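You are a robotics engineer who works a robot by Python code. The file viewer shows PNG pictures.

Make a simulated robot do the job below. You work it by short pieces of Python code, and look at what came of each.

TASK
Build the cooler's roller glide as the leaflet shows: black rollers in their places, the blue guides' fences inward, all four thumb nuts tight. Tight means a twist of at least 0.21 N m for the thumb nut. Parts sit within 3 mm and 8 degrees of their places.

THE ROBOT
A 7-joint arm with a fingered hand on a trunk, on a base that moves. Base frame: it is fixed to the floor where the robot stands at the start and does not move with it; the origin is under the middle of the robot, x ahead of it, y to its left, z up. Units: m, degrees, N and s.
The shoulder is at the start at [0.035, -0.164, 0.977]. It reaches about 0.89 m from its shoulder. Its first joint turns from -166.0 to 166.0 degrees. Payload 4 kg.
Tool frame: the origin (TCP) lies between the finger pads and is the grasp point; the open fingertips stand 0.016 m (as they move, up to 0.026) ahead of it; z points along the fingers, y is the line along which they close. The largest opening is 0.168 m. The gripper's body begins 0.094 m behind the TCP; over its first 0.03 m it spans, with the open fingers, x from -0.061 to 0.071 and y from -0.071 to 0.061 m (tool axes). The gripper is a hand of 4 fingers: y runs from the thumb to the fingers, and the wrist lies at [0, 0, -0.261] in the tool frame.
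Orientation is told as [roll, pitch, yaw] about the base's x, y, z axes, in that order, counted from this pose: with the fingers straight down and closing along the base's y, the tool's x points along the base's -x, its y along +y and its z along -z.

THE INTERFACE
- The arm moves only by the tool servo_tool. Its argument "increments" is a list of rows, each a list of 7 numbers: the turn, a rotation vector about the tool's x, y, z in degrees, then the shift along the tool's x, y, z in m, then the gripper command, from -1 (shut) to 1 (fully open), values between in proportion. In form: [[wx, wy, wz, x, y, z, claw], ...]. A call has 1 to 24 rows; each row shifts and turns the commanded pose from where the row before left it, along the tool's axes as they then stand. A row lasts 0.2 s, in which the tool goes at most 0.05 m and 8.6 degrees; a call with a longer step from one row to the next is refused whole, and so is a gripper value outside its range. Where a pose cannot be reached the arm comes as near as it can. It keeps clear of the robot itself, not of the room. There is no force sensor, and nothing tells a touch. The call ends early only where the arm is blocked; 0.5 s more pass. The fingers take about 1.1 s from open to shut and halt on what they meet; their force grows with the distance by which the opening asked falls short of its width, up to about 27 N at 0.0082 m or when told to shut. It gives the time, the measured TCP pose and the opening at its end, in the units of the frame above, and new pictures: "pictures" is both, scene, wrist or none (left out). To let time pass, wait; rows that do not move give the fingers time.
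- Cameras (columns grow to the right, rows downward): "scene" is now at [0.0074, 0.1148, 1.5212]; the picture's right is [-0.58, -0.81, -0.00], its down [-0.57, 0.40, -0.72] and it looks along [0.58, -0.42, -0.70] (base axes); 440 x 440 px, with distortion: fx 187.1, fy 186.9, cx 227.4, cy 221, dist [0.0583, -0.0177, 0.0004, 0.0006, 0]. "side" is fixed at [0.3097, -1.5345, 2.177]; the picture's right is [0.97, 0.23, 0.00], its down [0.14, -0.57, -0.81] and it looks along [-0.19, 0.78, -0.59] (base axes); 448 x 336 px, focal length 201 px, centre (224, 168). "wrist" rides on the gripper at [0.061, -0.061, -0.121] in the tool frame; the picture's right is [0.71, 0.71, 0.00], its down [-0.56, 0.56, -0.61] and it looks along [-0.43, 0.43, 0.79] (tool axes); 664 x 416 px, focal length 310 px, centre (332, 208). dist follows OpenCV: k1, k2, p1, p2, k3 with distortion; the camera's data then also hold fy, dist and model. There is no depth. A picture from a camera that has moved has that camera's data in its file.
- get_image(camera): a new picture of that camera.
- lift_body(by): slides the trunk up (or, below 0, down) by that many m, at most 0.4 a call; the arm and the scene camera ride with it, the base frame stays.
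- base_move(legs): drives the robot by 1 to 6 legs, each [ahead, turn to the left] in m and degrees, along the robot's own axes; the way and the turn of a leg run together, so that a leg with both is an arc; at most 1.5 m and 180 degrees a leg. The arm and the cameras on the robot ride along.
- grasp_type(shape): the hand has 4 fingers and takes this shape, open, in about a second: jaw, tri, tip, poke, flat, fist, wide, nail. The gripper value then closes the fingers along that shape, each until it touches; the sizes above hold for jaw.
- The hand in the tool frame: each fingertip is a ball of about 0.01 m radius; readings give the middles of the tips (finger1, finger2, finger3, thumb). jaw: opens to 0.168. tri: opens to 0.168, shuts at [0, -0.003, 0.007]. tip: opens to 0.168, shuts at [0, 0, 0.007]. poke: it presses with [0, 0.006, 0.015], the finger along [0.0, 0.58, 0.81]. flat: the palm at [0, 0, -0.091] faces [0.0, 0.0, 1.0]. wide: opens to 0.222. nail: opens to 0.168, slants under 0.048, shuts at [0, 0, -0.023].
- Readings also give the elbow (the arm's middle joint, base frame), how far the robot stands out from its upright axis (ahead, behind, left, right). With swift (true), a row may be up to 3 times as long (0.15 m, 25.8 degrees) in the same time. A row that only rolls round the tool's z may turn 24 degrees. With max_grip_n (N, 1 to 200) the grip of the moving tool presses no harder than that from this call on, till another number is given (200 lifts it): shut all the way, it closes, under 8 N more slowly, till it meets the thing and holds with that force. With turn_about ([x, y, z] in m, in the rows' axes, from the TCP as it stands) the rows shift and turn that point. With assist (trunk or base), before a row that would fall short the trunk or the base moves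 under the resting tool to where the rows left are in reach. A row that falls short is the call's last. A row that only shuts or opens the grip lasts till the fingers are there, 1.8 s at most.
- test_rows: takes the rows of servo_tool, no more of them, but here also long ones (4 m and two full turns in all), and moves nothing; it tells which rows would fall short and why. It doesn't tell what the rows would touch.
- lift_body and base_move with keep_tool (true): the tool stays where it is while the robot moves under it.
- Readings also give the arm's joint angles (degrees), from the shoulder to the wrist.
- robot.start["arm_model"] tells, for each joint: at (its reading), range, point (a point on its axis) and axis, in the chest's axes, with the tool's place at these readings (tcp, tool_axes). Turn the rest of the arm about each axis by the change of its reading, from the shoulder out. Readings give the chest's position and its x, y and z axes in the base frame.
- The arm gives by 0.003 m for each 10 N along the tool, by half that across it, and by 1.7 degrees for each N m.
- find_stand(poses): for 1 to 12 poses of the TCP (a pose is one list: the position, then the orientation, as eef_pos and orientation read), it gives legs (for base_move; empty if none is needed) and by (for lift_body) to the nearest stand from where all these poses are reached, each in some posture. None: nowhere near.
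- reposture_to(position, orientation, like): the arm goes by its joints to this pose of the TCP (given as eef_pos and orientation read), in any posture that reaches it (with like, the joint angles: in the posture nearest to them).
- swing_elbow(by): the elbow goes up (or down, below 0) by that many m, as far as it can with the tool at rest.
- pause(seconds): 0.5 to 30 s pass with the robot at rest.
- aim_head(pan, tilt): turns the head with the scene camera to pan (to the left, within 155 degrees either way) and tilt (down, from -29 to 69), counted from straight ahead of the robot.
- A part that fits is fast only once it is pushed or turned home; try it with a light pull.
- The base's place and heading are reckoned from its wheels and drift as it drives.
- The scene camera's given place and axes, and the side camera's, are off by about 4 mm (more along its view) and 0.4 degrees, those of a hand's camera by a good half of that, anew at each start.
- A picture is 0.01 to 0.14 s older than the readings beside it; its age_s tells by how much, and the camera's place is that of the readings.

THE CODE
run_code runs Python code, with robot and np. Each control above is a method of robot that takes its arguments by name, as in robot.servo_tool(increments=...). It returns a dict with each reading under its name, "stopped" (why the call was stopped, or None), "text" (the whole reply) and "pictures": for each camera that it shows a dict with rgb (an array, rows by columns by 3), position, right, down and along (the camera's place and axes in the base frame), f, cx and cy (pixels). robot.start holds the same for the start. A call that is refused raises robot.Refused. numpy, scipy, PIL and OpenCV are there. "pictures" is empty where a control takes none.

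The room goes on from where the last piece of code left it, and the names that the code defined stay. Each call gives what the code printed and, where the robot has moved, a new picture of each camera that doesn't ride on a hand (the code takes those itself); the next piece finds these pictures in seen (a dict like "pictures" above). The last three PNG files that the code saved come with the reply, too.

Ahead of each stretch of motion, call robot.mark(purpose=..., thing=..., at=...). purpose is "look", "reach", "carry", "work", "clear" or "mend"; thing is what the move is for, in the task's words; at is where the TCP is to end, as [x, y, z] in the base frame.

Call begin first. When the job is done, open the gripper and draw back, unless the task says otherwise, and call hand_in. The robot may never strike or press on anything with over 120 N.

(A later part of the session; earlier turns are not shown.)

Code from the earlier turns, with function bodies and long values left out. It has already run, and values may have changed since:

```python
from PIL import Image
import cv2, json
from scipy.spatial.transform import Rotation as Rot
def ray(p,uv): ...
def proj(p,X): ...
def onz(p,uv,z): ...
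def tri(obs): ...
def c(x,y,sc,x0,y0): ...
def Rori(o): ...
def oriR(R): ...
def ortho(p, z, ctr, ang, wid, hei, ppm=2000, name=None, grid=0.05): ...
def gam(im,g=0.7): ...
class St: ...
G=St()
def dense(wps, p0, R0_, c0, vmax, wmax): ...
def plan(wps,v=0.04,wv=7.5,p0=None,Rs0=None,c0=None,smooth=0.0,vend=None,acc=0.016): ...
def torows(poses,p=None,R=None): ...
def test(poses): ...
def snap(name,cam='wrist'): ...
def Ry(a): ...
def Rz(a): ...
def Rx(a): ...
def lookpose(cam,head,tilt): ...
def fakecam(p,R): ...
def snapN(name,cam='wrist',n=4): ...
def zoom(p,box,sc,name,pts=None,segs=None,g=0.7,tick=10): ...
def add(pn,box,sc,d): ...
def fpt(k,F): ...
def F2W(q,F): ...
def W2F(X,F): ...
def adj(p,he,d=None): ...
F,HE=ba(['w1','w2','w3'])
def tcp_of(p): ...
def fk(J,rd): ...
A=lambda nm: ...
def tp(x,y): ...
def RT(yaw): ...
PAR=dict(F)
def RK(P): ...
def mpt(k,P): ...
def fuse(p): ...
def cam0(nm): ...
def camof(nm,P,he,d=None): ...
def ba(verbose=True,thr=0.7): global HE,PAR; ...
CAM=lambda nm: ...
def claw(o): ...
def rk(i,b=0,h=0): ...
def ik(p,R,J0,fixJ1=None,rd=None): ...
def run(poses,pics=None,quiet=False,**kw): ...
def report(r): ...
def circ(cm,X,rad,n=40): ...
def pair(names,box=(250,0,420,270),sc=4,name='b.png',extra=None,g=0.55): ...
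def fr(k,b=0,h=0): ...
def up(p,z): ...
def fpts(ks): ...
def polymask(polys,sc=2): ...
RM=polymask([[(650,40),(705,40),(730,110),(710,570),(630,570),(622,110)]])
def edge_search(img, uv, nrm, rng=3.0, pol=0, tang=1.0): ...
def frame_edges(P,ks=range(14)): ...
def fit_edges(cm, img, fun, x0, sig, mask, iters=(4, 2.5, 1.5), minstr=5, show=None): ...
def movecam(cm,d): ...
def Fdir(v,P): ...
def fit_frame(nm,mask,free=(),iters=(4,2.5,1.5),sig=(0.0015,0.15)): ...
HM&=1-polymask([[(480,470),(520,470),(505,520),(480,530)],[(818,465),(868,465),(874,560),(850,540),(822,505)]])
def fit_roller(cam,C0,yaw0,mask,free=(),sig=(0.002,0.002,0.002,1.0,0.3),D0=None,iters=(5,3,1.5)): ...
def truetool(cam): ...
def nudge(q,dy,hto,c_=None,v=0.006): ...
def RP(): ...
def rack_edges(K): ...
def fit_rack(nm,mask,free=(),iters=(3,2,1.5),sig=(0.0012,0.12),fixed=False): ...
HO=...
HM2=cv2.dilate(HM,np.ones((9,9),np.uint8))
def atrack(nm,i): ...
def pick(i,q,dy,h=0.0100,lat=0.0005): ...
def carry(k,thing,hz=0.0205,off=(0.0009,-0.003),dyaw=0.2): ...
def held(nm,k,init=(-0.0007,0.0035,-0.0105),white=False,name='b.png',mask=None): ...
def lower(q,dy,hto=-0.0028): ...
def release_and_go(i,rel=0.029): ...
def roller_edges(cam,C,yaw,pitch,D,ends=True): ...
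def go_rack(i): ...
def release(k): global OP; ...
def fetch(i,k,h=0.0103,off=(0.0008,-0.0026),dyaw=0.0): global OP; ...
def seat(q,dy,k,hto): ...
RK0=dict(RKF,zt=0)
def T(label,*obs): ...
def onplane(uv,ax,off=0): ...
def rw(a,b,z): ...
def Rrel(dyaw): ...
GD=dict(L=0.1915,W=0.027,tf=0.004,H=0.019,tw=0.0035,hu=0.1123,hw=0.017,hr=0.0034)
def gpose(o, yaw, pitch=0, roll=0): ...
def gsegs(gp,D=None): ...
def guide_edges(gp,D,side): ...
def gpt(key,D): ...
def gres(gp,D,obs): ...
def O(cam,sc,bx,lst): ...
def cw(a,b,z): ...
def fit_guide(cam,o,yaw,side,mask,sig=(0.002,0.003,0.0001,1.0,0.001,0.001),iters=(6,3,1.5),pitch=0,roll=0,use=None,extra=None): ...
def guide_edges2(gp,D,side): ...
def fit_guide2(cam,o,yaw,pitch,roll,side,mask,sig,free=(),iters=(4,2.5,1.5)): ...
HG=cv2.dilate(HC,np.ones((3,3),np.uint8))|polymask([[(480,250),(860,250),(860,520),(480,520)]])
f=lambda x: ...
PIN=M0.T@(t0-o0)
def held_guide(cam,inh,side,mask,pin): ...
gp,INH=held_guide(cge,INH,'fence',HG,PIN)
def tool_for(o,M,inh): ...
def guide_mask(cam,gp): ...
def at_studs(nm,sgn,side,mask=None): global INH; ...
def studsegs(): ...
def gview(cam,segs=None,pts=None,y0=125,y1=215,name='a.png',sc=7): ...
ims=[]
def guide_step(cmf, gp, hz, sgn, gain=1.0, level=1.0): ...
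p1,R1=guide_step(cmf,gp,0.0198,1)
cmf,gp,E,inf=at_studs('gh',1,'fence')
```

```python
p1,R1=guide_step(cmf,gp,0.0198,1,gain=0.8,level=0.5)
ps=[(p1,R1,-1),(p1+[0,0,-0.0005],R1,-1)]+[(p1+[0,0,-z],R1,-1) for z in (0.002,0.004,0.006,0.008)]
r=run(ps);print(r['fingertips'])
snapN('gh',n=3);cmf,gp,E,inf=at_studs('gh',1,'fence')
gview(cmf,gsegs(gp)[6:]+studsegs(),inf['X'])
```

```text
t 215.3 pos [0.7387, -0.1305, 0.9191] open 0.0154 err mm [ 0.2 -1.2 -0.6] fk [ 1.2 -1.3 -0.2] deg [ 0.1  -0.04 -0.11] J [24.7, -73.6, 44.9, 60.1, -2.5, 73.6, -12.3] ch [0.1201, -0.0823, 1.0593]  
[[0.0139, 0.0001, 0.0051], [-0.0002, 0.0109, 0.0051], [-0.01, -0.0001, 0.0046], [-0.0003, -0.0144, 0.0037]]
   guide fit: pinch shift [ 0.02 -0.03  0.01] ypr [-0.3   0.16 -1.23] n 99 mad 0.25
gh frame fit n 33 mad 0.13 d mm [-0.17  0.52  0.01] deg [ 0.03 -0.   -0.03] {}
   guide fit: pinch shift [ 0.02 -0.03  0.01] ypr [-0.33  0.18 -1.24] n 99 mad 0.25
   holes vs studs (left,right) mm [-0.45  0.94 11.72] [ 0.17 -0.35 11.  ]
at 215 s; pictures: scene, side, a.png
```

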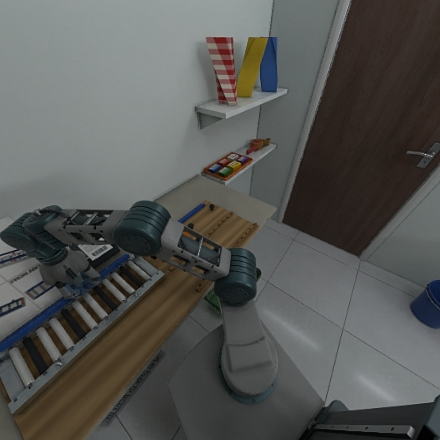

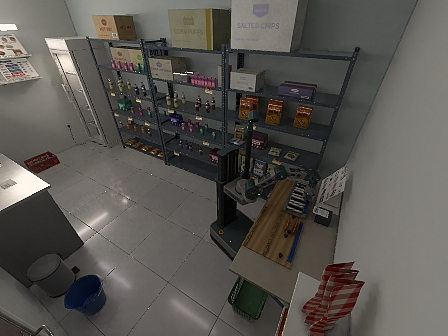

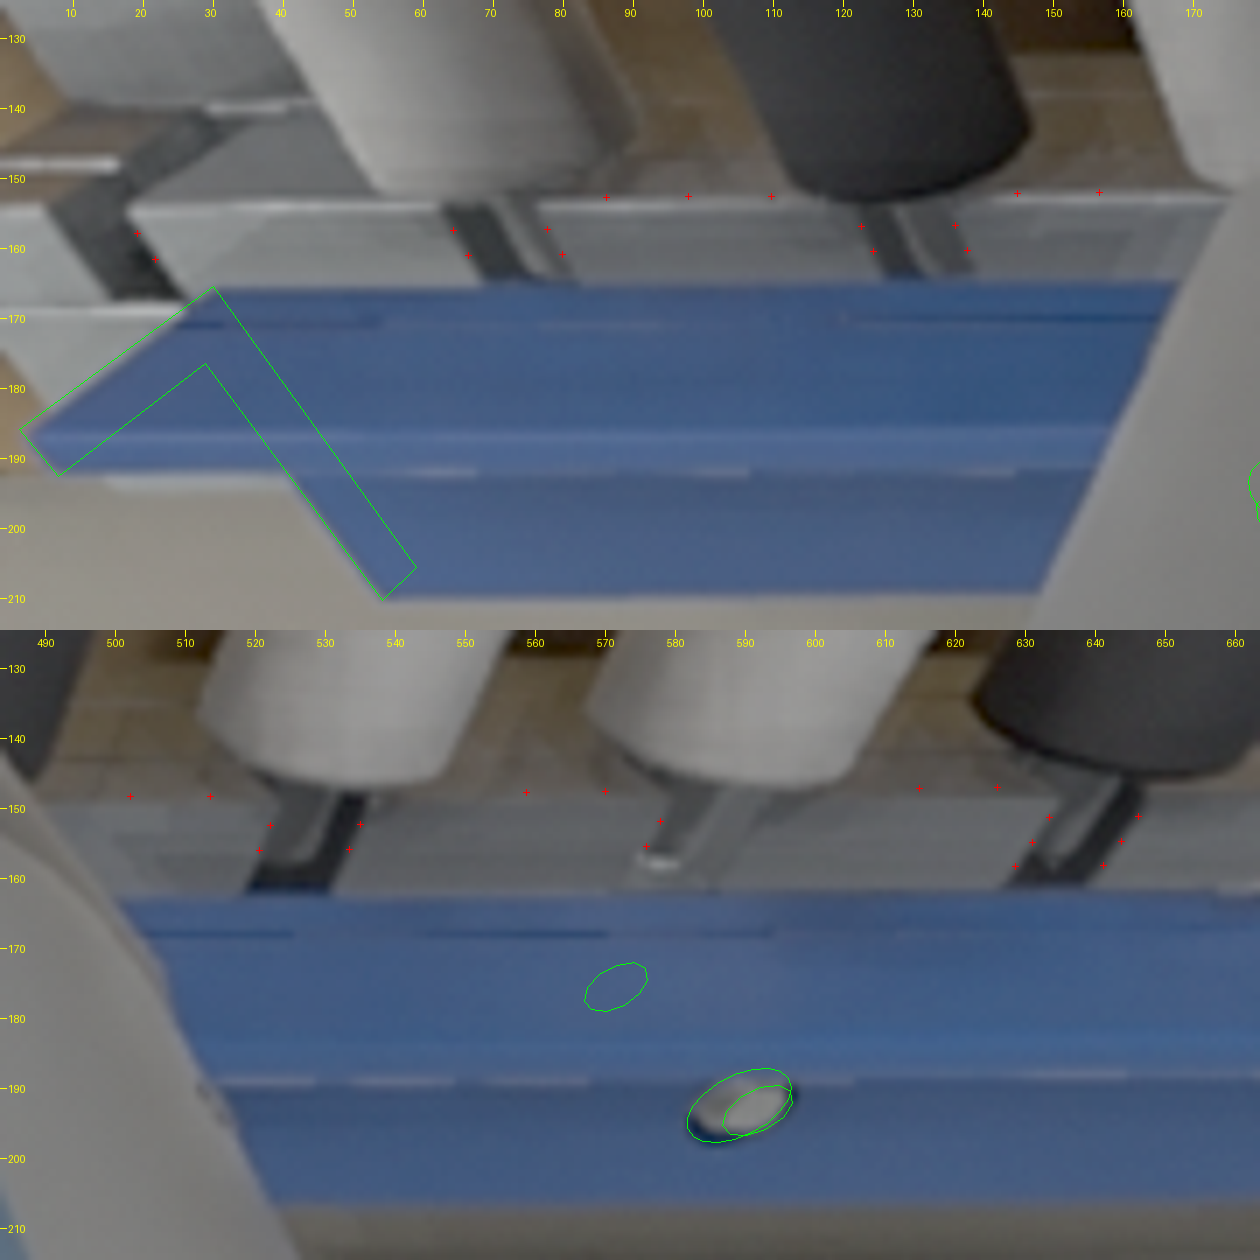

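```python
p1=G.p.copy()
r=run([(p1+[0,0,-z],G.R,-1) for z in (0.002,0.005,0.008,0.010,0.011)])
snapN('gh',n=2);gp_,_=held_guide(camof('gh',PAR,HE),INH,'fence',HG,PIN);print(W2F(gp_[0],PAR)*1000)
robot.mark(purpose='clear',thing='blue guide',at=[float(x) for x in up(G.p,0.96)])
p1=G.p.copy();cg=claw(0.030)
r=run([(p1,G.R,cg),(p1+[0,0,0.001],G.R,cg),(p1+[0,0,0.004],G.R,cg),(p1+[0,0,0.012],G.R,cg),(p1+[0,0,0.025],G.R,cg)]);print(r['fingertips'])
snapN('gi',n=2)
zoom(CAM('gi'),(0,60,664,320),2,'a.png',tick=50,g=0.6,segs=studsegs());
```

```text
t 216.9 pos [0.7404, -0.129, 0.908] open 0.0154 err mm [ 1.9  0.3 -0.7] fk [ 1.2 -0.3 -0.5] deg [ 0.05  0.05 -0.12] J [24.9, -74.0, 45.8, 60.8, -2.2, 72.1, -12.4] ch [0.1201, -0.0823, 1.0593]  
   guide fit: pinch shift [ 0.01 -0.27  0.36] ypr [-0.01  0.06 -1.53] n 87 mad 0.23
[-0.8809 66.4026  1.5591]
t 218.9 pos [0.7402, -0.1297, 0.9336] open 0.03 err mm [ 1.7 -0.4 -0.1] fk [2.7 0.1 0. ] deg [ 0.14 -0.12 -0.2 ] J [23.3, -72.1, 43.6, 59.5, -2.9, 75.4, -11.9] ch [0.1201, -0.0822, 1.0593]  
[[0.0237, -0.0004, 0.0059], [-0.0002, 0.0237, 0.0069], [-0.0246, -0.0002, 0.0072], [0.0, -0.0241, 0.0067]]
at 219 s; pictures: scene, side, a.png
```

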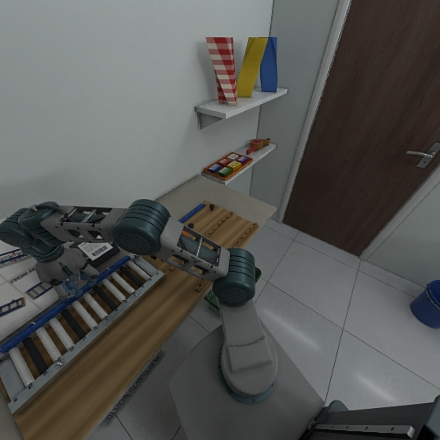

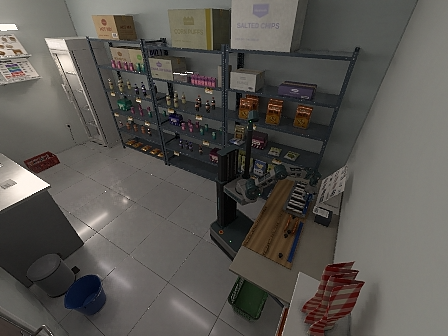

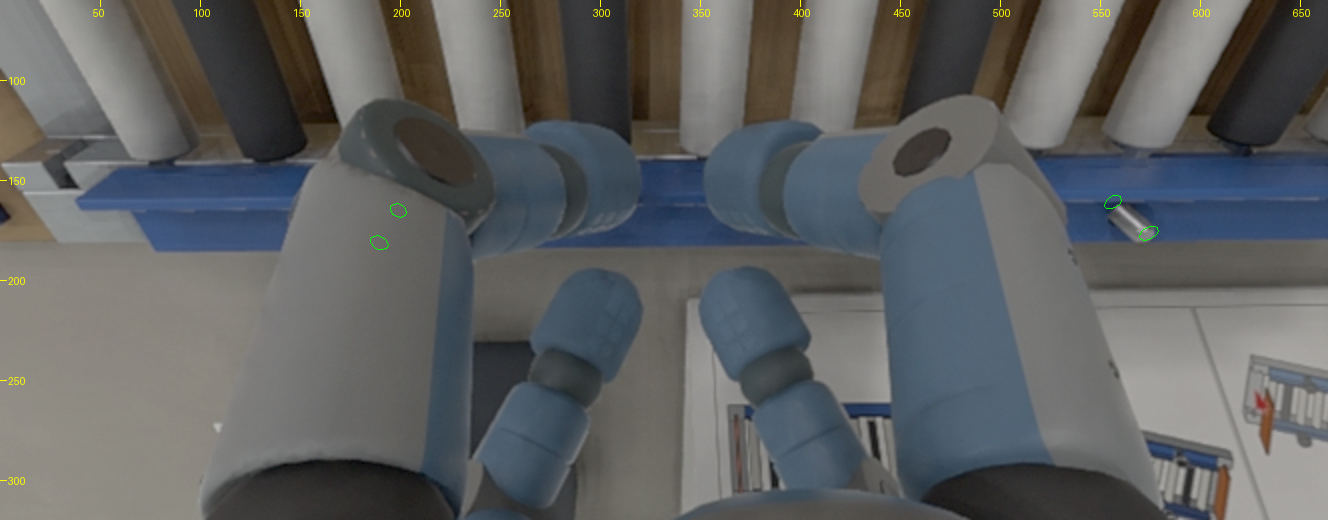

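```python
robot.mark(purpose='reach',thing='blue guide',at=[float(x) for x in rw(213,232.4,0.8823)])
cg=claw(0.0178)
R2=Rrel(0.4-180);pG=rw(213,232.4,0.96)
p_a=up(G.p,0.96)
mid=[(p_a+(pG-p_a)*f,Rrel(-180*f*1.0),cg if f>0.3 else G.c) for f in (0.33,0.66)]
ps=plan([(p_a,Rrel(-3),G.c)]+mid+[(pG,Rrel(-172),cg),(up(pG,0.925),R2,cg),(up(pG,0.912),R2,cg)],smooth=0.8,v=0.04,wv=8.3,acc=0.02,vend=0.008)
print(len(ps));test(ps)
r=run(ps);print(r['fingertips'])
snapN('g2',n=3)
g2=gpose(rw(182.1,230.2,0.8582),PAR['rth']+0.38)
zoom(CAM('g2'),(0,0,664,416),2,'a.png',tick=50,g=0.6,segs=gsegs(g2));
```

```text
25
every row is in reach
fingertips at the last pose, as now bent (base frame): [[0.629, -0.588, 0.906], [0.597, -0.579, 0.905], [0.606, -0.545, 0.905], [0.639, -0.555, 0.905]]
t 224.7 pos [0.6175, -0.5665, 0.91] open 0.0193 err mm [-0.8  0.4 -2. ] fk [-2.2 -0.5 -2. ] deg [ 0.    0.11 -0.33] J [42.0, -41.7, 47.0, 58.1, 0.2, 75.0, 116.0] ch [0.1185, -0.0828, 1.058]  
[[0.0196, -0.0004, 0.0061], [0.0004, 0.0191, 0.0058], [-0.0203, 0.0001, 0.0069], [0.0003, -0.0189, 0.0058]]
at 225 s; pictures: scene, side, a.png
```

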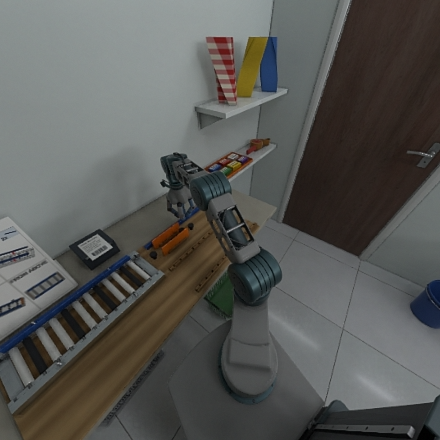

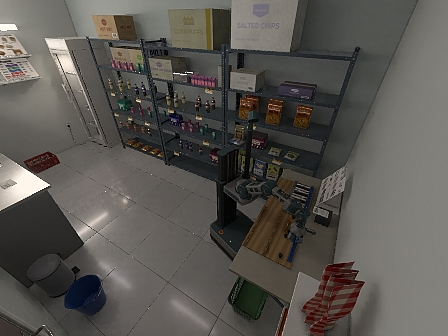

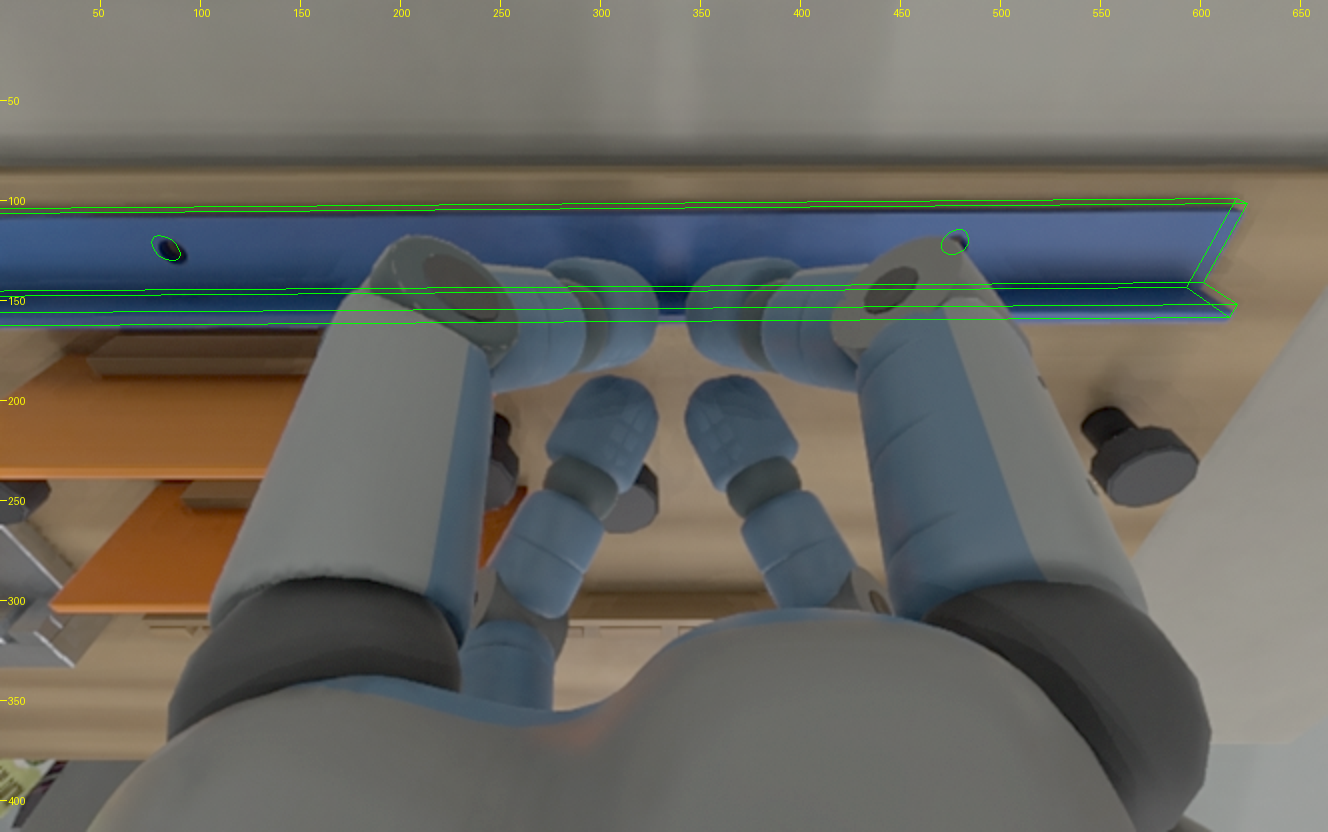

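```python
cg2=CAM('g2')
o,yw,pi,ro,inf=fit_guide2(cg2,rw(182.5,228.5,0.8582),PAR['rth']+0.45,0,0,'flange',HG,(0.002,0.002,0.001,1,1e-4,1e-4),iters=(3,2,1.5))
print(W2F(o,RK0)*1000,yw-PAR['rth'],inf['n'],inf['mad'])
t,R=truetool(cg2);print('tool',W2F(t,RK0)*1000,oriR(R),'cmd',W2F(G.p,RK0)*1000)
gview(cg2,gsegs(gpose(o,yw)),y0=90,y1=175)
```

```text
[182.9021 228.3916 857.6309] 0.1783374539730147 127 0.14385184925992506
tool [213.2183 230.4682 910.1642] [  0.1147  -0.1005 118.6788] cmd [213.  232.4 912. ]
at 225 s; pictures: a.png
```

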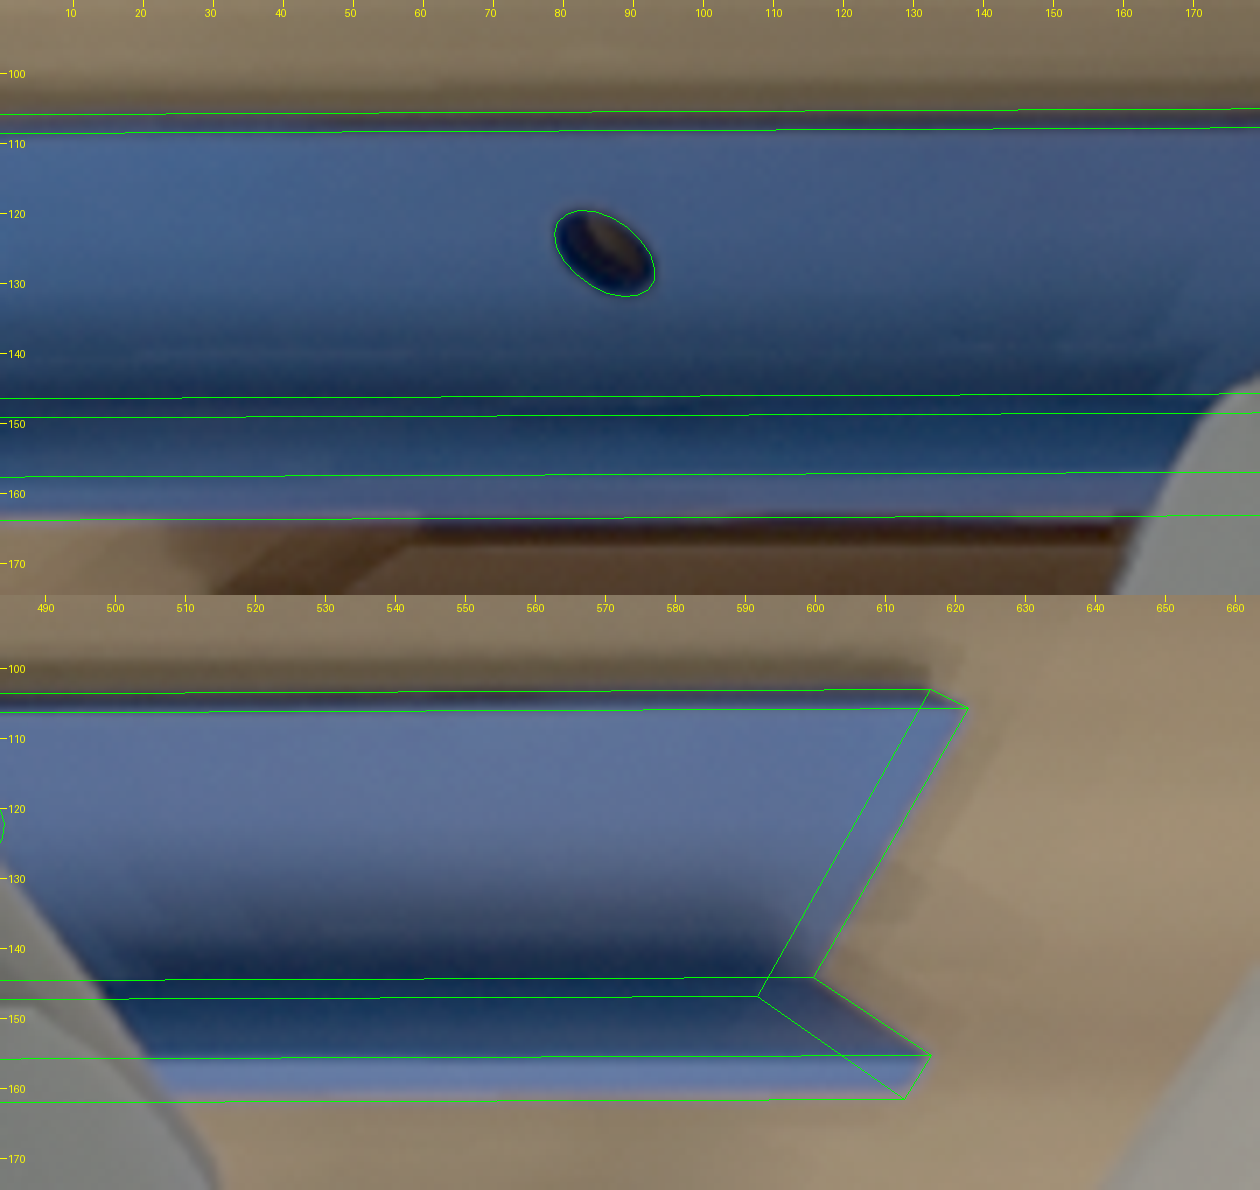

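```python
tnow=W2F(t,RK0)*1000;offc=W2F(G.p,RK0)*1000-tnow
p1=cw(213,231.0,881.9);R1=Rz(0.1)@G.R
r=run(plan([(p1,R1)],v=0.009,acc=0.005))
r=run([(p1,R1,-1.0)],max_grip_n=20);print(r['fingertips'])
snapN('gd',n=3);cgd=CAM('gd')
o0,yw0,_,ro,inf=fit_guide2(cgd,rw(182.9,228.8,0.8578),yw,0,0,'flange',HG,(0.002,0.002,0.0007,1,1e-4,3),iters=(3,2,1.5))
t0,R0t=truetool(cgd);_,M0=gpose(o0,yw0);PIN=M0.T@(t0-o0);print('guide',W2F(o0,RK0)*1000,'tool in guide frame',PIN*1000,yw0-PAR['rth'],ro,inf['mad'])
o0,M0=gpose(o0,yw0,0,ro);INH=(R0t.T@(o0-t0),R0t.T@M0)
robot.mark(purpose='carry',thing='blue guide',at=[float(x) for x in F2W((-0.03,-0.068,0.024),PAR)])
r=run([(p1+[0,0,z],G.R,-1) for z in (0.002,0.005,0.009,0.013,0.016)]);print(r['fingertips'])
snapN('ge',n=3);cge=CAM('ge');gp,INH=held_guide(cge,INH,'flange',HG,PIN);gp,INH=held_guide(cge,INH,'flange',HG,PIN);print(W2F(gp[0],RK0)*1000)
gview(cge,gsegs(gp),y0=115,y1=205)
```

```text
t 225.9 pos [0.6182, -0.5664, 0.8827] open 0.0193 err mm [-0.7  0.4 -1. ] fk [-1.2 -0.7 -0.9] deg [ 0.    0.13 -0.53] J [42.4, -42.3, 49.0, 60.0, 0.2, 71.1, 116.3] ch [0.1187, -0.083, 1.058]  
t 227.0 pos [0.6181, -0.5665, 0.8826] open 0.011 err mm [-0.8  0.3 -1.1] fk [-0.9  0.1 -1.4] deg [ 0.01  0.13 -0.42] J [42.4, -42.4, 49.0, 60.1, 0.2, 71.0, 116.3] ch [0.1186, -0.083, 1.058]  
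[[0.0117, 0.0, 0.0054], [0.0002, 0.0126, 0.0053], [-0.0128, -0.0001, 0.0058], [0.0007, -0.0122, 0.005]]
guide [182.8066 229.8098 857.4376] tool in guide frame [29.6959  2.016  25.1654] 0.19702906731458825 2.392485876872425 0.22859193500091904
t 228.4 pos [0.6187, -0.566, 0.9] open 0.0115 err mm [-0.2  0.8  0.3] fk [-1.  -1.2 -0.1] deg [-0.07  0.06 -0.53] J [41.6, -41.3, 47.6, 59.1, 0.3, 73.3, 116.0] ch [0.1187, -0.0829, 1.058]  
[[0.0121, -0.0004, 0.0052], [0.0, 0.0119, 0.0048], [-0.0119, -0.0001, 0.0063], [0.0007, -0.0122, 0.005]]
   guide fit: pinch shift [ 0.01 -0.2   0.18] ypr [-0.08 -1.25  6.32] n 118 mad 0.25
   guide fit: pinch shift [0.01 0.   0.01] ypr [-0.07 -1.25  6.38] n 118 mad 0.25
[183.9676 231.4514 874.0704]
at 228 s; pictures: scene, side, a.png
```

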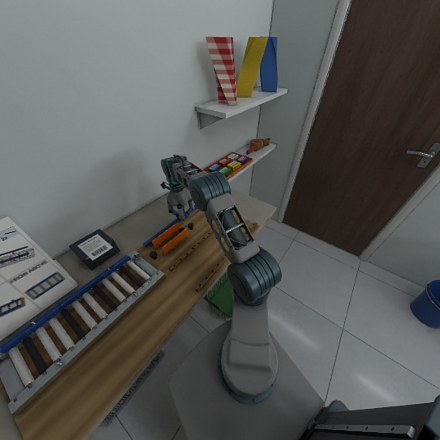

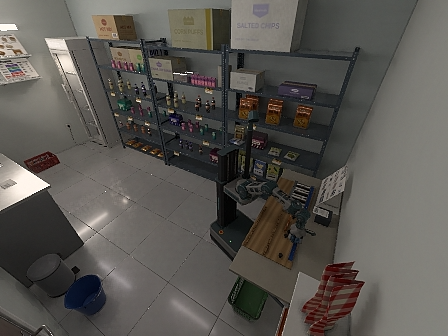

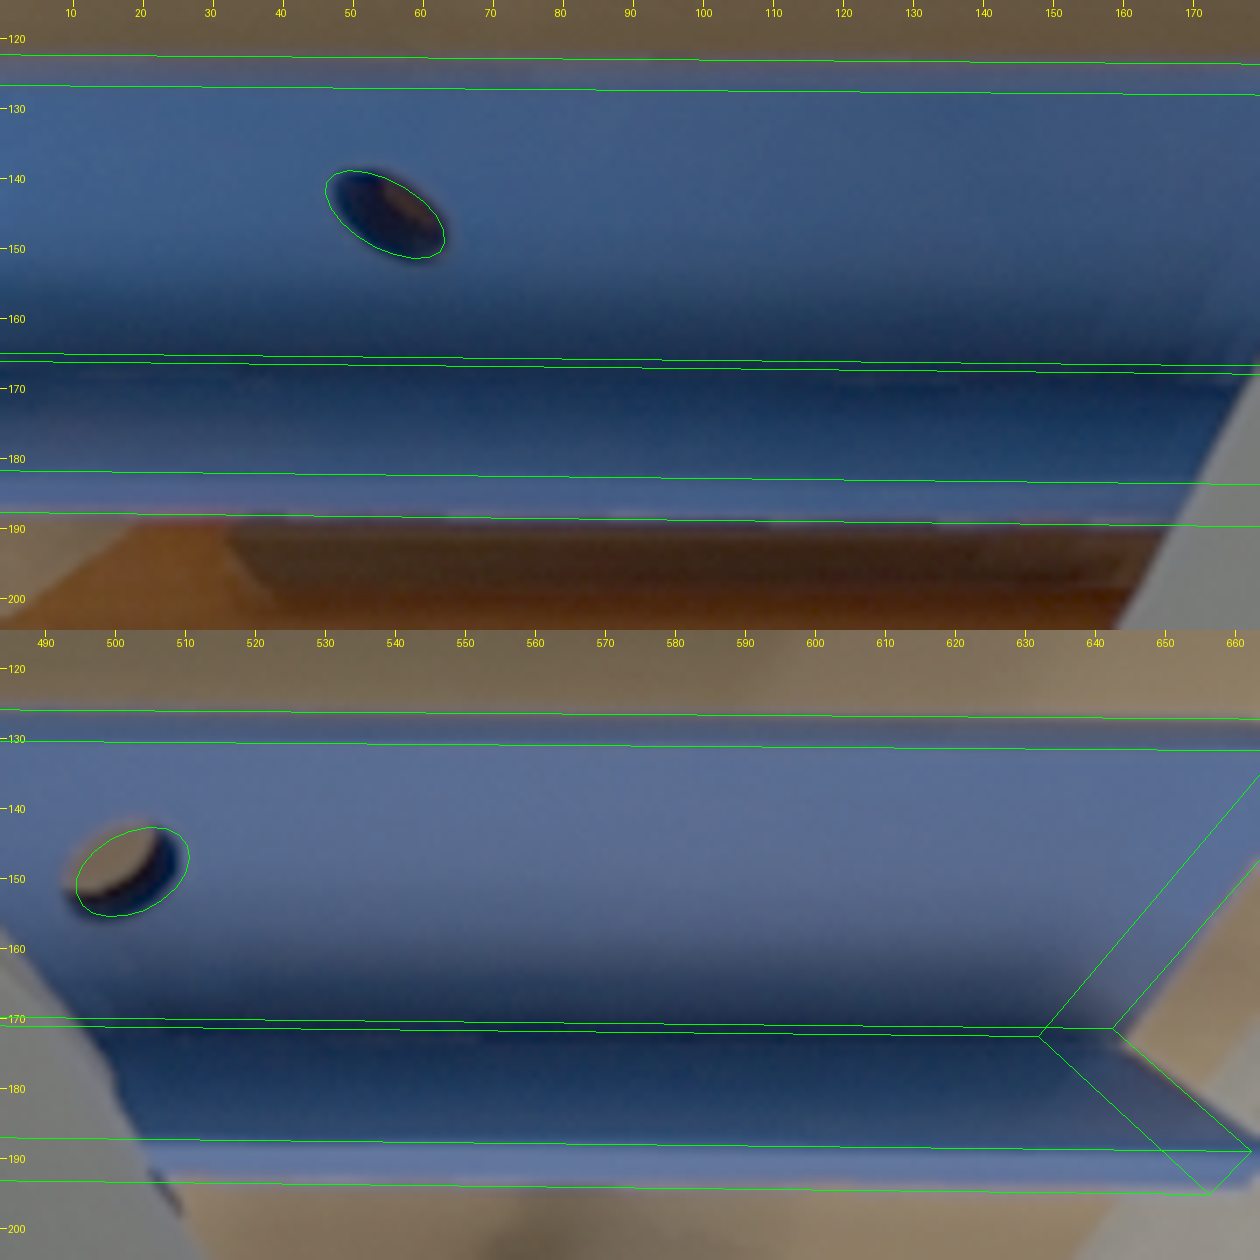

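```python
def guide_edges2(gp,D,side):
    o,M=gp;X=[];N=[];T=[];P=[]
    if side=='fence': ed=[((0,0),(-1,0),0),((D['tw'],D['H']),(1,0),0),((D['W'],D['tf']),(1,0),0)]
    else: ed=[((D['W'],0),(1,0),0),((0,D['H']),(-1,0),0)]
    for (w_,z),(nw,nz),pl in ed:
        for u in np.linspace(-0.185,0.185,50): X.append((u,w_,z));N.append((0,nw,nz));T.append((1,0,0));P.append(pl)
    for sg in(-1,1):
        for w_ in np.linspace(0.017 if side=='fence' else 0.0055,0.025,14): X.append((sg*D['L'],w_,D['tf']));N.append((sg,0,0));T.append((0,1,0));P.append(0)
        for z in np.linspace(0.003 if side=='fence' else 0.0055,0.016,10): X.append((sg*D['L'],0 if side=='fence' else D['tw'],z));N.append((sg,0,0));T.append((0,0,1));P.append(0)
        for t in np.radians(np.linspace(5,175,14) if side=='fence' else np.linspace(0,360,25)[:-1]):
            X.append((sg*D['hu']+D['hr']*np.cos(t),D['hw']+D['hr']*np.sin(t),D['tf']));N.append((np.cos(t),np.sin(t),0));T.append((-np.sin(t),np.cos(t),0));P.append(1 if side=='fence' else 0)
    return np.array(X)@M.T+o,(np.array(N,float)@M.T,np.array(T,float)@M.T),np.array(P)
HG2=polymask([[(205,615),(335,310),(372,275),(385,235),(430,228),(495,250),(860,250),(905,233),(955,235),(972,270),(975,305),(1020,360),(1150,610),(1220,700),(1210,832),(100,832)]])
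o,yw,pi,ro,inf=fit_guide2(cg2,rw(182.9,228.4,0.8577),PAR['rth']+0.18,0,0,'flange',HG2,(0.002,0.002,0.001,1,1e-4,1e-4),iters=(2,1.5),free=('L','hu','hw','hr','W','tw'))
print(W2F(o,RK0)*1000,yw-PAR['rth'],inf['n'],inf['mad'],inf['D'])
o0,yw0,_,ro,inf=fit_guide2(cgd,rw(182.9,228.8,0.8578),yw,0,0,'flange',HG2,(0.002,0.002,0.0007,1,1e-4,3),iters=(3,2,1.5))
t0,R0t=truetool(cgd);_,M0=gpose(o0,yw0);PIN=M0.T@(t0-o0);print('guide',W2F(o0,RK0)*1000,'tool in guide frame',PIN*1000,yw0-PAR['rth'],ro,inf['n'],inf['mad'])
o0,M0=gpose(o0,yw0,0,ro);INH=(R0t.T@(o0-t0),R0t.T@M0)
gp,INH=held_guide(cge,INH,'flange',HG2,PIN);gp,INH=held_guide(cge,INH,'flange',HG2,PIN);print(W2F(gp[0],RK0)*1000)
gview(cge,gsegs(gp),y0=115,y1=205)
```

```text
[182.5961 228.5744 857.6943] 0.2610278344015633 105 0.08813214997621578 {'L': 0.1899242244016953, 'hu': 0.11239598168416345, 'hw': 0.016999148184608973, 'hr': 0.003700238247006228, 'W': 0.02709568724140252, 'tw': 0.0035560938333437987}
guide [182.8432 229.6271 858.5014] tool in guide frame [29.6632  2.1549 24.1016] 0.28186069911042466 -1.317589405731793 104 0.11568776434807457
   guide fit: pinch shift [-0.88 -0.07  0.54] ypr [ 0.06 -1.58  0.32] n 110 mad 0.16
   guide fit: pinch shift [0.   0.02 0.02] ypr [ 0.06 -1.57  0.19] n 108 mad 0.16
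[183.1949 230.6039 875.3273]
at 228 s; pictures: a.png
```

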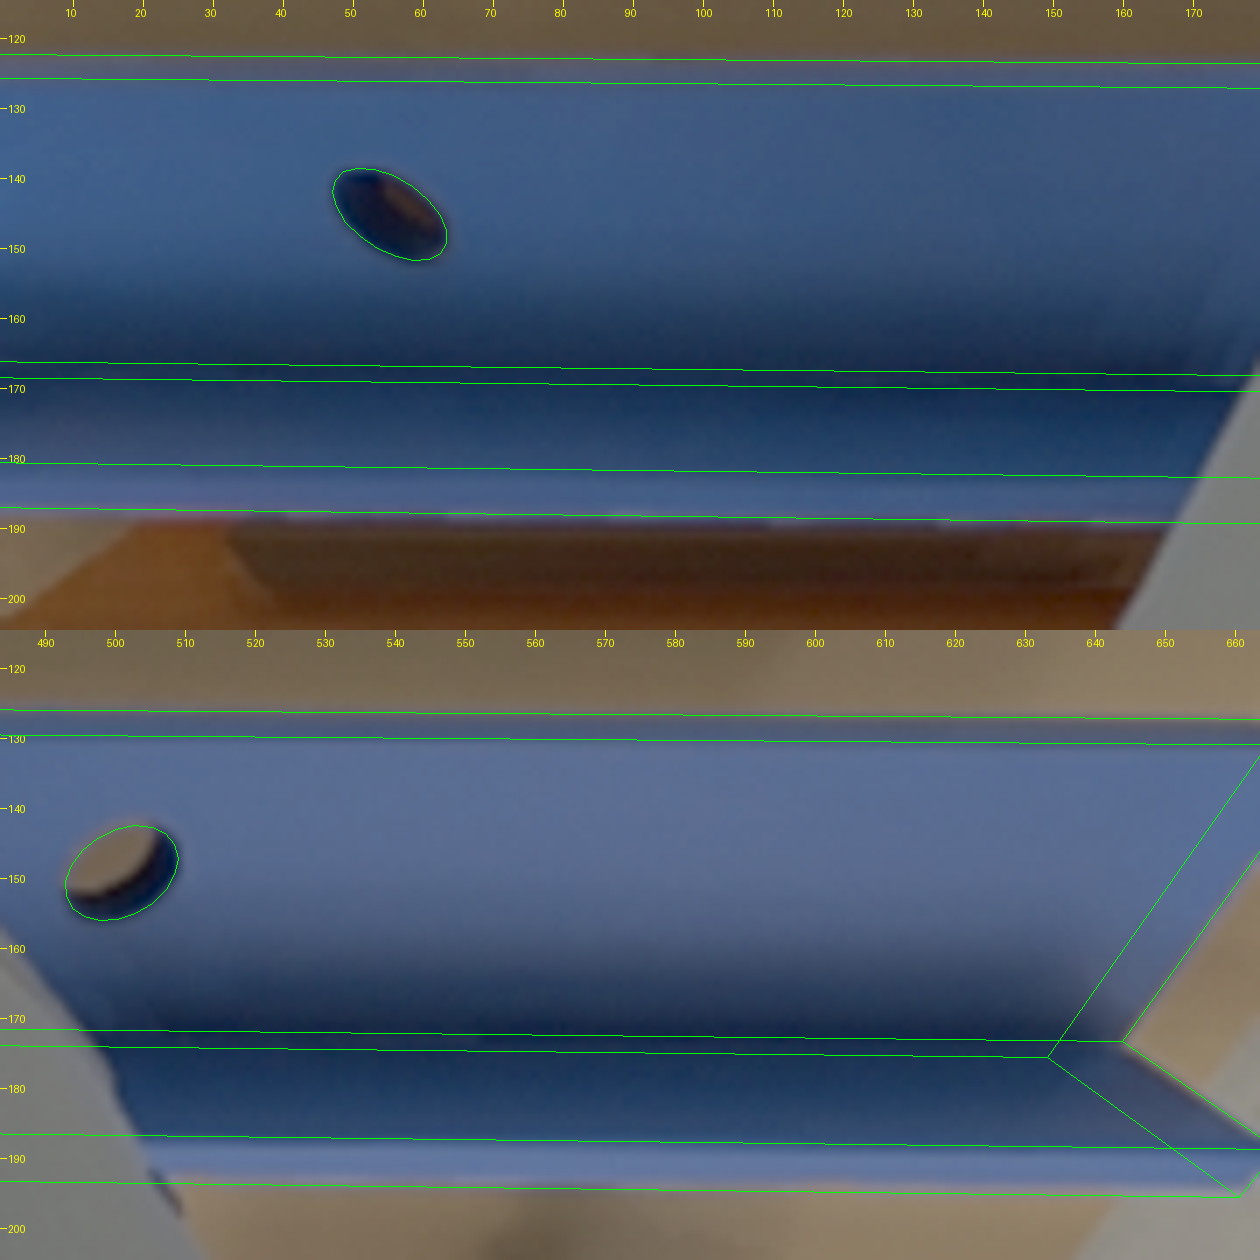

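```python
GD.update(L=0.1898,hu=0.1124,hw=0.0169,hr=0.00372,W=0.0271)
for _ in range(3): gp,INH=held_guide(cge,INH,'flange',HG2,PIN)
T('box paper corner',('w2',629,500,2,(0,0)),(CAM('w3'),1327-942,831-505,2,(0,0)));T('box top',('w2',612,598,2,(0,0)),(CAM('w3'),1327-912,831-392,2,(0,0)))
oT,MT=gpose(F2W((0,-(PAR['sb']-GD['hw']),0.0235),PAR),PAR['th']+180,0,0)
pT,RTg=tool_for(oT,MT,INH);print(W2F(pT,PAR),oriR(RTg))
zc=0.975;pa=up(G.p,zc);pb=up(pT,zc)
full=Rot.from_matrix(Rz(-178)@RTg@G.R.T).as_rotvec()
way=[(pa,G.R)]+[(pa+(pb-pa)*f,Rz(178*f)@Rot.from_rotvec(full*f).as_matrix()@G.R) for f in (0.25,0.5,0.75,1.0)]+[(pT,RTg)]
ps=[(G.p+[0,0,0.004],G.R,-1)];ps+=plan(way,smooth=0.8,v=0.03,wv=7.5,acc=0.008,vend=0.005,p0=ps[0][0])
print(len(ps));test(ps)
ends=np.array([[W2F(p+R@(INH[0]+INH[1]@[u,0.013,0]),PAR) for u in(-0.19,0.19)] for p,R,_ in ps[::3]]).reshape(-1,6);print((ends*1000).round())
```

```text
guide fit: pinch shift [0.5  0.05 0.16] ypr [-0.05 -1.33  0.57] n 108 mad 0.18
   guide fit: pinch shift [0.   0.01 0.01] ypr [-0.05 -1.32  0.51] n 108 mad 0.18
   guide fit: pinch shift [0. 0. 0.] ypr [-0.05 -1.32  0.49] n 108 mad 0.18
box paper corner [-97.8 294.6 920.5] [0.2 0.2]
box top [-78.6 419.8 928.6] [0.4 0.4]
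[-0.0302 -0.0679  0.0469] [ -0.4762  -1.2882 -61.3221]
33
every row is in reach
fingertips at the last pose, as now bent (base frame): [[0.619, -0.022, 0.927], [0.636, -0.027, 0.927], [0.631, -0.043, 0.927], [0.614, -0.038, 0.927]]
[[ 264.   88.  -10.  644.   91.   -1.]
 [ 264.   88.   37.  644.   91.   46.]
 [ 224.   13.   62.  588.  121.   70.]
 [ 196.  -82.   63.  492.  156.   69.]
 [ 194. -158.   63.  378.  174.   69.]
 [ 210. -207.   64.  254.  171.   68.]
 [ 231. -222.   64.  129.  144.   68.]
 [ 245. -206.   65.   12.   94.   67.]
 [ 241. -163.   66.  -89.   26.   67.]
 [ 209. -102.   66. -168.  -51.   67.]
 [ 190.  -79.   38. -190.  -79.   38.]]
at 228 s; pictures: scene, side
```

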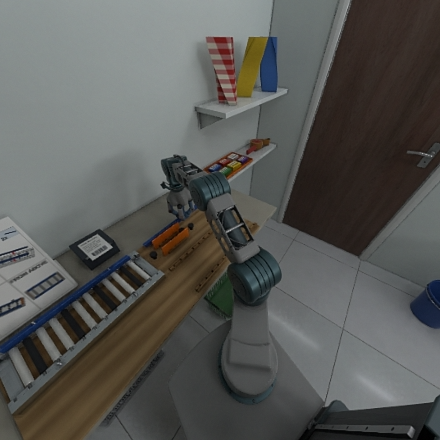

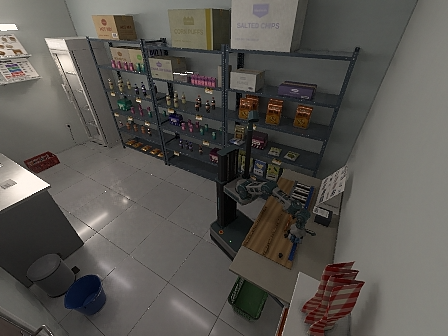

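```python
print(len(ps), ps[0][0], ps[-1][0], G.p, G.c)
r=run(ps)
snapN('gh',n=3)
cmf,gp,E,inf=at_studs('gh',-1,'flange',HG2)
print(gp,E,inf)
import inspect
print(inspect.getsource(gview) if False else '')
```

```text
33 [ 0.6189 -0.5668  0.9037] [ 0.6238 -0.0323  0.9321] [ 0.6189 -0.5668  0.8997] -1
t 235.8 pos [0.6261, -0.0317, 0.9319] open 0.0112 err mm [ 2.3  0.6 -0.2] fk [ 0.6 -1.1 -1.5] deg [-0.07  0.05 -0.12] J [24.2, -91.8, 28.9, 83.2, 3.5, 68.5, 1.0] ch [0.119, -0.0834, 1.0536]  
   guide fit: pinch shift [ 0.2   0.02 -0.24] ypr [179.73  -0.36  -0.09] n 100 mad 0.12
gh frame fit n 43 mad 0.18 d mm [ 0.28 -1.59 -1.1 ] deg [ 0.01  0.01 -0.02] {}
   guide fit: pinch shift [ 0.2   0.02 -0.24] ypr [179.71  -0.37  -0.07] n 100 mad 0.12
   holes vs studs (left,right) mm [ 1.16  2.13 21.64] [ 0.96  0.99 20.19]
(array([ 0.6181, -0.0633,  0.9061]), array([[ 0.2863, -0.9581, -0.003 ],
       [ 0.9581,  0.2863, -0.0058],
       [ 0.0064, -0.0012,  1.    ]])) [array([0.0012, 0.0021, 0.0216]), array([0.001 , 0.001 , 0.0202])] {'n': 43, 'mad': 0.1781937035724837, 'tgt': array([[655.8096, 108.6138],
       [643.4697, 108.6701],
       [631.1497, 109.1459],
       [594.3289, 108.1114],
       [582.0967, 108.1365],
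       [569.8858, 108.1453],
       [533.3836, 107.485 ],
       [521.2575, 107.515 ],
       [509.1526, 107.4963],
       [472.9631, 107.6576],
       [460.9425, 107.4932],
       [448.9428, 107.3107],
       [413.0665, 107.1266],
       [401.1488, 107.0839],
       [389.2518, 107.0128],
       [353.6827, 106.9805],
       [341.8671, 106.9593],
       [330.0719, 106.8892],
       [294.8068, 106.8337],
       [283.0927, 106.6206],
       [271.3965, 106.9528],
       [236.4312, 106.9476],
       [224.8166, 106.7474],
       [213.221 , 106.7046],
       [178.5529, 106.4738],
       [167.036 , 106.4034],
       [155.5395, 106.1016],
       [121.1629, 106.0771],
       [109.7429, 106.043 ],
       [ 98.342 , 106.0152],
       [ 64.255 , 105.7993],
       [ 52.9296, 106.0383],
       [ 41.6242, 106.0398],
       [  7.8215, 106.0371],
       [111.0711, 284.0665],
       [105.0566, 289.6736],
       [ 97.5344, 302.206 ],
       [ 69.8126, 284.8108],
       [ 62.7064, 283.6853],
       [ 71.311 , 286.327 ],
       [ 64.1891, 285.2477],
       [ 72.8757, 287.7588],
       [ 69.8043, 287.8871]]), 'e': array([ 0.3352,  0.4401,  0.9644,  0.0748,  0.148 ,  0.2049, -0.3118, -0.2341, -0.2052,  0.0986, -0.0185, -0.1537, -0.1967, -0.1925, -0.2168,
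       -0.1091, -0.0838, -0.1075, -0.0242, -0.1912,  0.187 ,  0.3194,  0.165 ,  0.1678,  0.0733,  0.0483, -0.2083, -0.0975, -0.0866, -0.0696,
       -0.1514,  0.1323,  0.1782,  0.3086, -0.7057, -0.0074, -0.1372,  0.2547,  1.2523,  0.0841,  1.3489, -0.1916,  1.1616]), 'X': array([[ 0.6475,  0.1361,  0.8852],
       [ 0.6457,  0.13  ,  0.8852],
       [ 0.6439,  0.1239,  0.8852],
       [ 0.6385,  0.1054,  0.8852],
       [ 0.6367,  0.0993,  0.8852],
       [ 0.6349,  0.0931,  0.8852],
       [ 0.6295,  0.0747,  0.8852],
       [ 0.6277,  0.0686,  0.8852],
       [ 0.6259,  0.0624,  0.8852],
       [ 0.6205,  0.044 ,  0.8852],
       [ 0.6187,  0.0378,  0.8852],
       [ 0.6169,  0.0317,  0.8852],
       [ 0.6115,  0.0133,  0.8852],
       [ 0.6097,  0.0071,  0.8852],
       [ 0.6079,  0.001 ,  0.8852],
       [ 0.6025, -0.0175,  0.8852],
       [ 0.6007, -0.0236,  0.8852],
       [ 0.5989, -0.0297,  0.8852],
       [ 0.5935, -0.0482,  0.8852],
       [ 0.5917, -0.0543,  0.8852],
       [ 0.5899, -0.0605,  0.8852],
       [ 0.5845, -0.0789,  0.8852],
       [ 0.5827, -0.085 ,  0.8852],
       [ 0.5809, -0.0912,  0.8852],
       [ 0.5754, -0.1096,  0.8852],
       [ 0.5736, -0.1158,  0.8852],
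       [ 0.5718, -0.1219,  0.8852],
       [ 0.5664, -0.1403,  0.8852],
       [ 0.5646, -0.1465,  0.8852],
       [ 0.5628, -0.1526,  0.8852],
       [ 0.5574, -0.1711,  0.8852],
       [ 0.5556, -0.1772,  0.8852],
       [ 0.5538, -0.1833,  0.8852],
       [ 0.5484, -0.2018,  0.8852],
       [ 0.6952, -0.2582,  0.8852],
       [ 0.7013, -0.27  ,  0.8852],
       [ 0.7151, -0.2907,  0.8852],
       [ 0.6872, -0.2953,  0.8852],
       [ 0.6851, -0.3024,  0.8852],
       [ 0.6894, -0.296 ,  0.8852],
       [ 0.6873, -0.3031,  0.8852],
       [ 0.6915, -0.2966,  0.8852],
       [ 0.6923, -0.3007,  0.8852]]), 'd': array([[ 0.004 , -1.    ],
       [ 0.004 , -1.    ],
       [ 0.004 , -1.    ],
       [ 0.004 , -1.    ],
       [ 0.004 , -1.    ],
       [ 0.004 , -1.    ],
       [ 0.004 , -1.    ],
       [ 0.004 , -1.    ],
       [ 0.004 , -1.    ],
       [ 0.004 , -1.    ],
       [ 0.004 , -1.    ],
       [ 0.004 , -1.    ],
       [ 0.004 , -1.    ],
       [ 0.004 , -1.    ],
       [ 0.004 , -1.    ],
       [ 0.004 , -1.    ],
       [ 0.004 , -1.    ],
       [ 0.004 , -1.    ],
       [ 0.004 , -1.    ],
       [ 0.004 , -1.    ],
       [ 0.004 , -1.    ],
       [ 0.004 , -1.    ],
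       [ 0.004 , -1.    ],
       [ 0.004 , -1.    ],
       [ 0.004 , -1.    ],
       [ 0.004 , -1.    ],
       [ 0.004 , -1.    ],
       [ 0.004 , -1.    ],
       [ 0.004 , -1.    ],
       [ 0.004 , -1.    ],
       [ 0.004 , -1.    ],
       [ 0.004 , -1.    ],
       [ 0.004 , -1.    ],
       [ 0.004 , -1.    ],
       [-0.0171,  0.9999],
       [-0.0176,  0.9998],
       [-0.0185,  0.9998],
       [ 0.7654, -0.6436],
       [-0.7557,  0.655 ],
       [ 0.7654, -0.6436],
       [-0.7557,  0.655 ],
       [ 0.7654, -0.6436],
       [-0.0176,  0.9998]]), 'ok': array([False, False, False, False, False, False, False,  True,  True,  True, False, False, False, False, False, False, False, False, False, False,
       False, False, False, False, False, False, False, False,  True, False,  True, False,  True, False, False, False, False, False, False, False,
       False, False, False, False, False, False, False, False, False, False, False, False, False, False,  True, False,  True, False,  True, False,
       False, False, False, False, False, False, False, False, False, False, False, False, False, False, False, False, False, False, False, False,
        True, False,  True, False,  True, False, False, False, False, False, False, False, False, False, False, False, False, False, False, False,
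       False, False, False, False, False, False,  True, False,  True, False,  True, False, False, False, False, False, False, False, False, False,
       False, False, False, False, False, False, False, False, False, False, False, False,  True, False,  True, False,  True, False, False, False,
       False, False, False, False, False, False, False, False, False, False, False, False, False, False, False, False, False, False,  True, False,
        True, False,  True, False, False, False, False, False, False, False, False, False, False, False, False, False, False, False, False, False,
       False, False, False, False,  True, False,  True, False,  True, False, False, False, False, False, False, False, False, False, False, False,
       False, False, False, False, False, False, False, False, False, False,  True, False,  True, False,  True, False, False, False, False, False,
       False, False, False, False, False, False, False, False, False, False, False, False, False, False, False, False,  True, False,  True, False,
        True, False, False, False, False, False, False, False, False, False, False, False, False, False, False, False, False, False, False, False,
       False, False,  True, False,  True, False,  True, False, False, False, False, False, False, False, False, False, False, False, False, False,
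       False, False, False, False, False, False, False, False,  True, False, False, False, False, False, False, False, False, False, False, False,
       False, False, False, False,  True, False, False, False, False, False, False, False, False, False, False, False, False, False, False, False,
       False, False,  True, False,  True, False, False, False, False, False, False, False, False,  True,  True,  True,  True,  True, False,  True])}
at 236 s; pictures: scene, side
```

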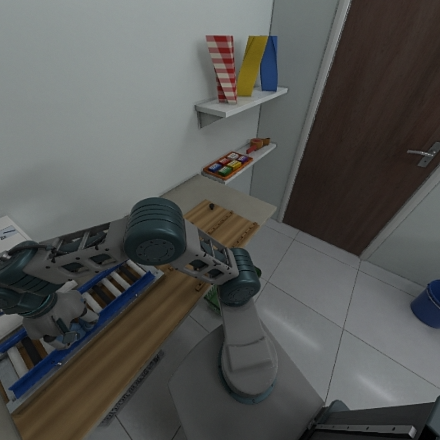

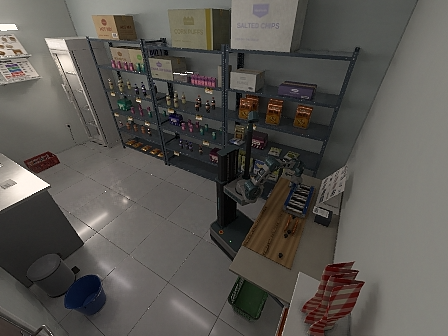

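```python
gview(cmf,gsegs(gp)[6:]+studsegs(),inf['X'],y0=60,y1=230)
print(cmf.keys())
```

```text
dict_keys(['position', 'right', 'down', 'along', 'f', 'cx', 'cy', 'age_s', 'rgb', 'rd', 'fz'])
at 236 s; pictures: none, as the robot has not moved
```

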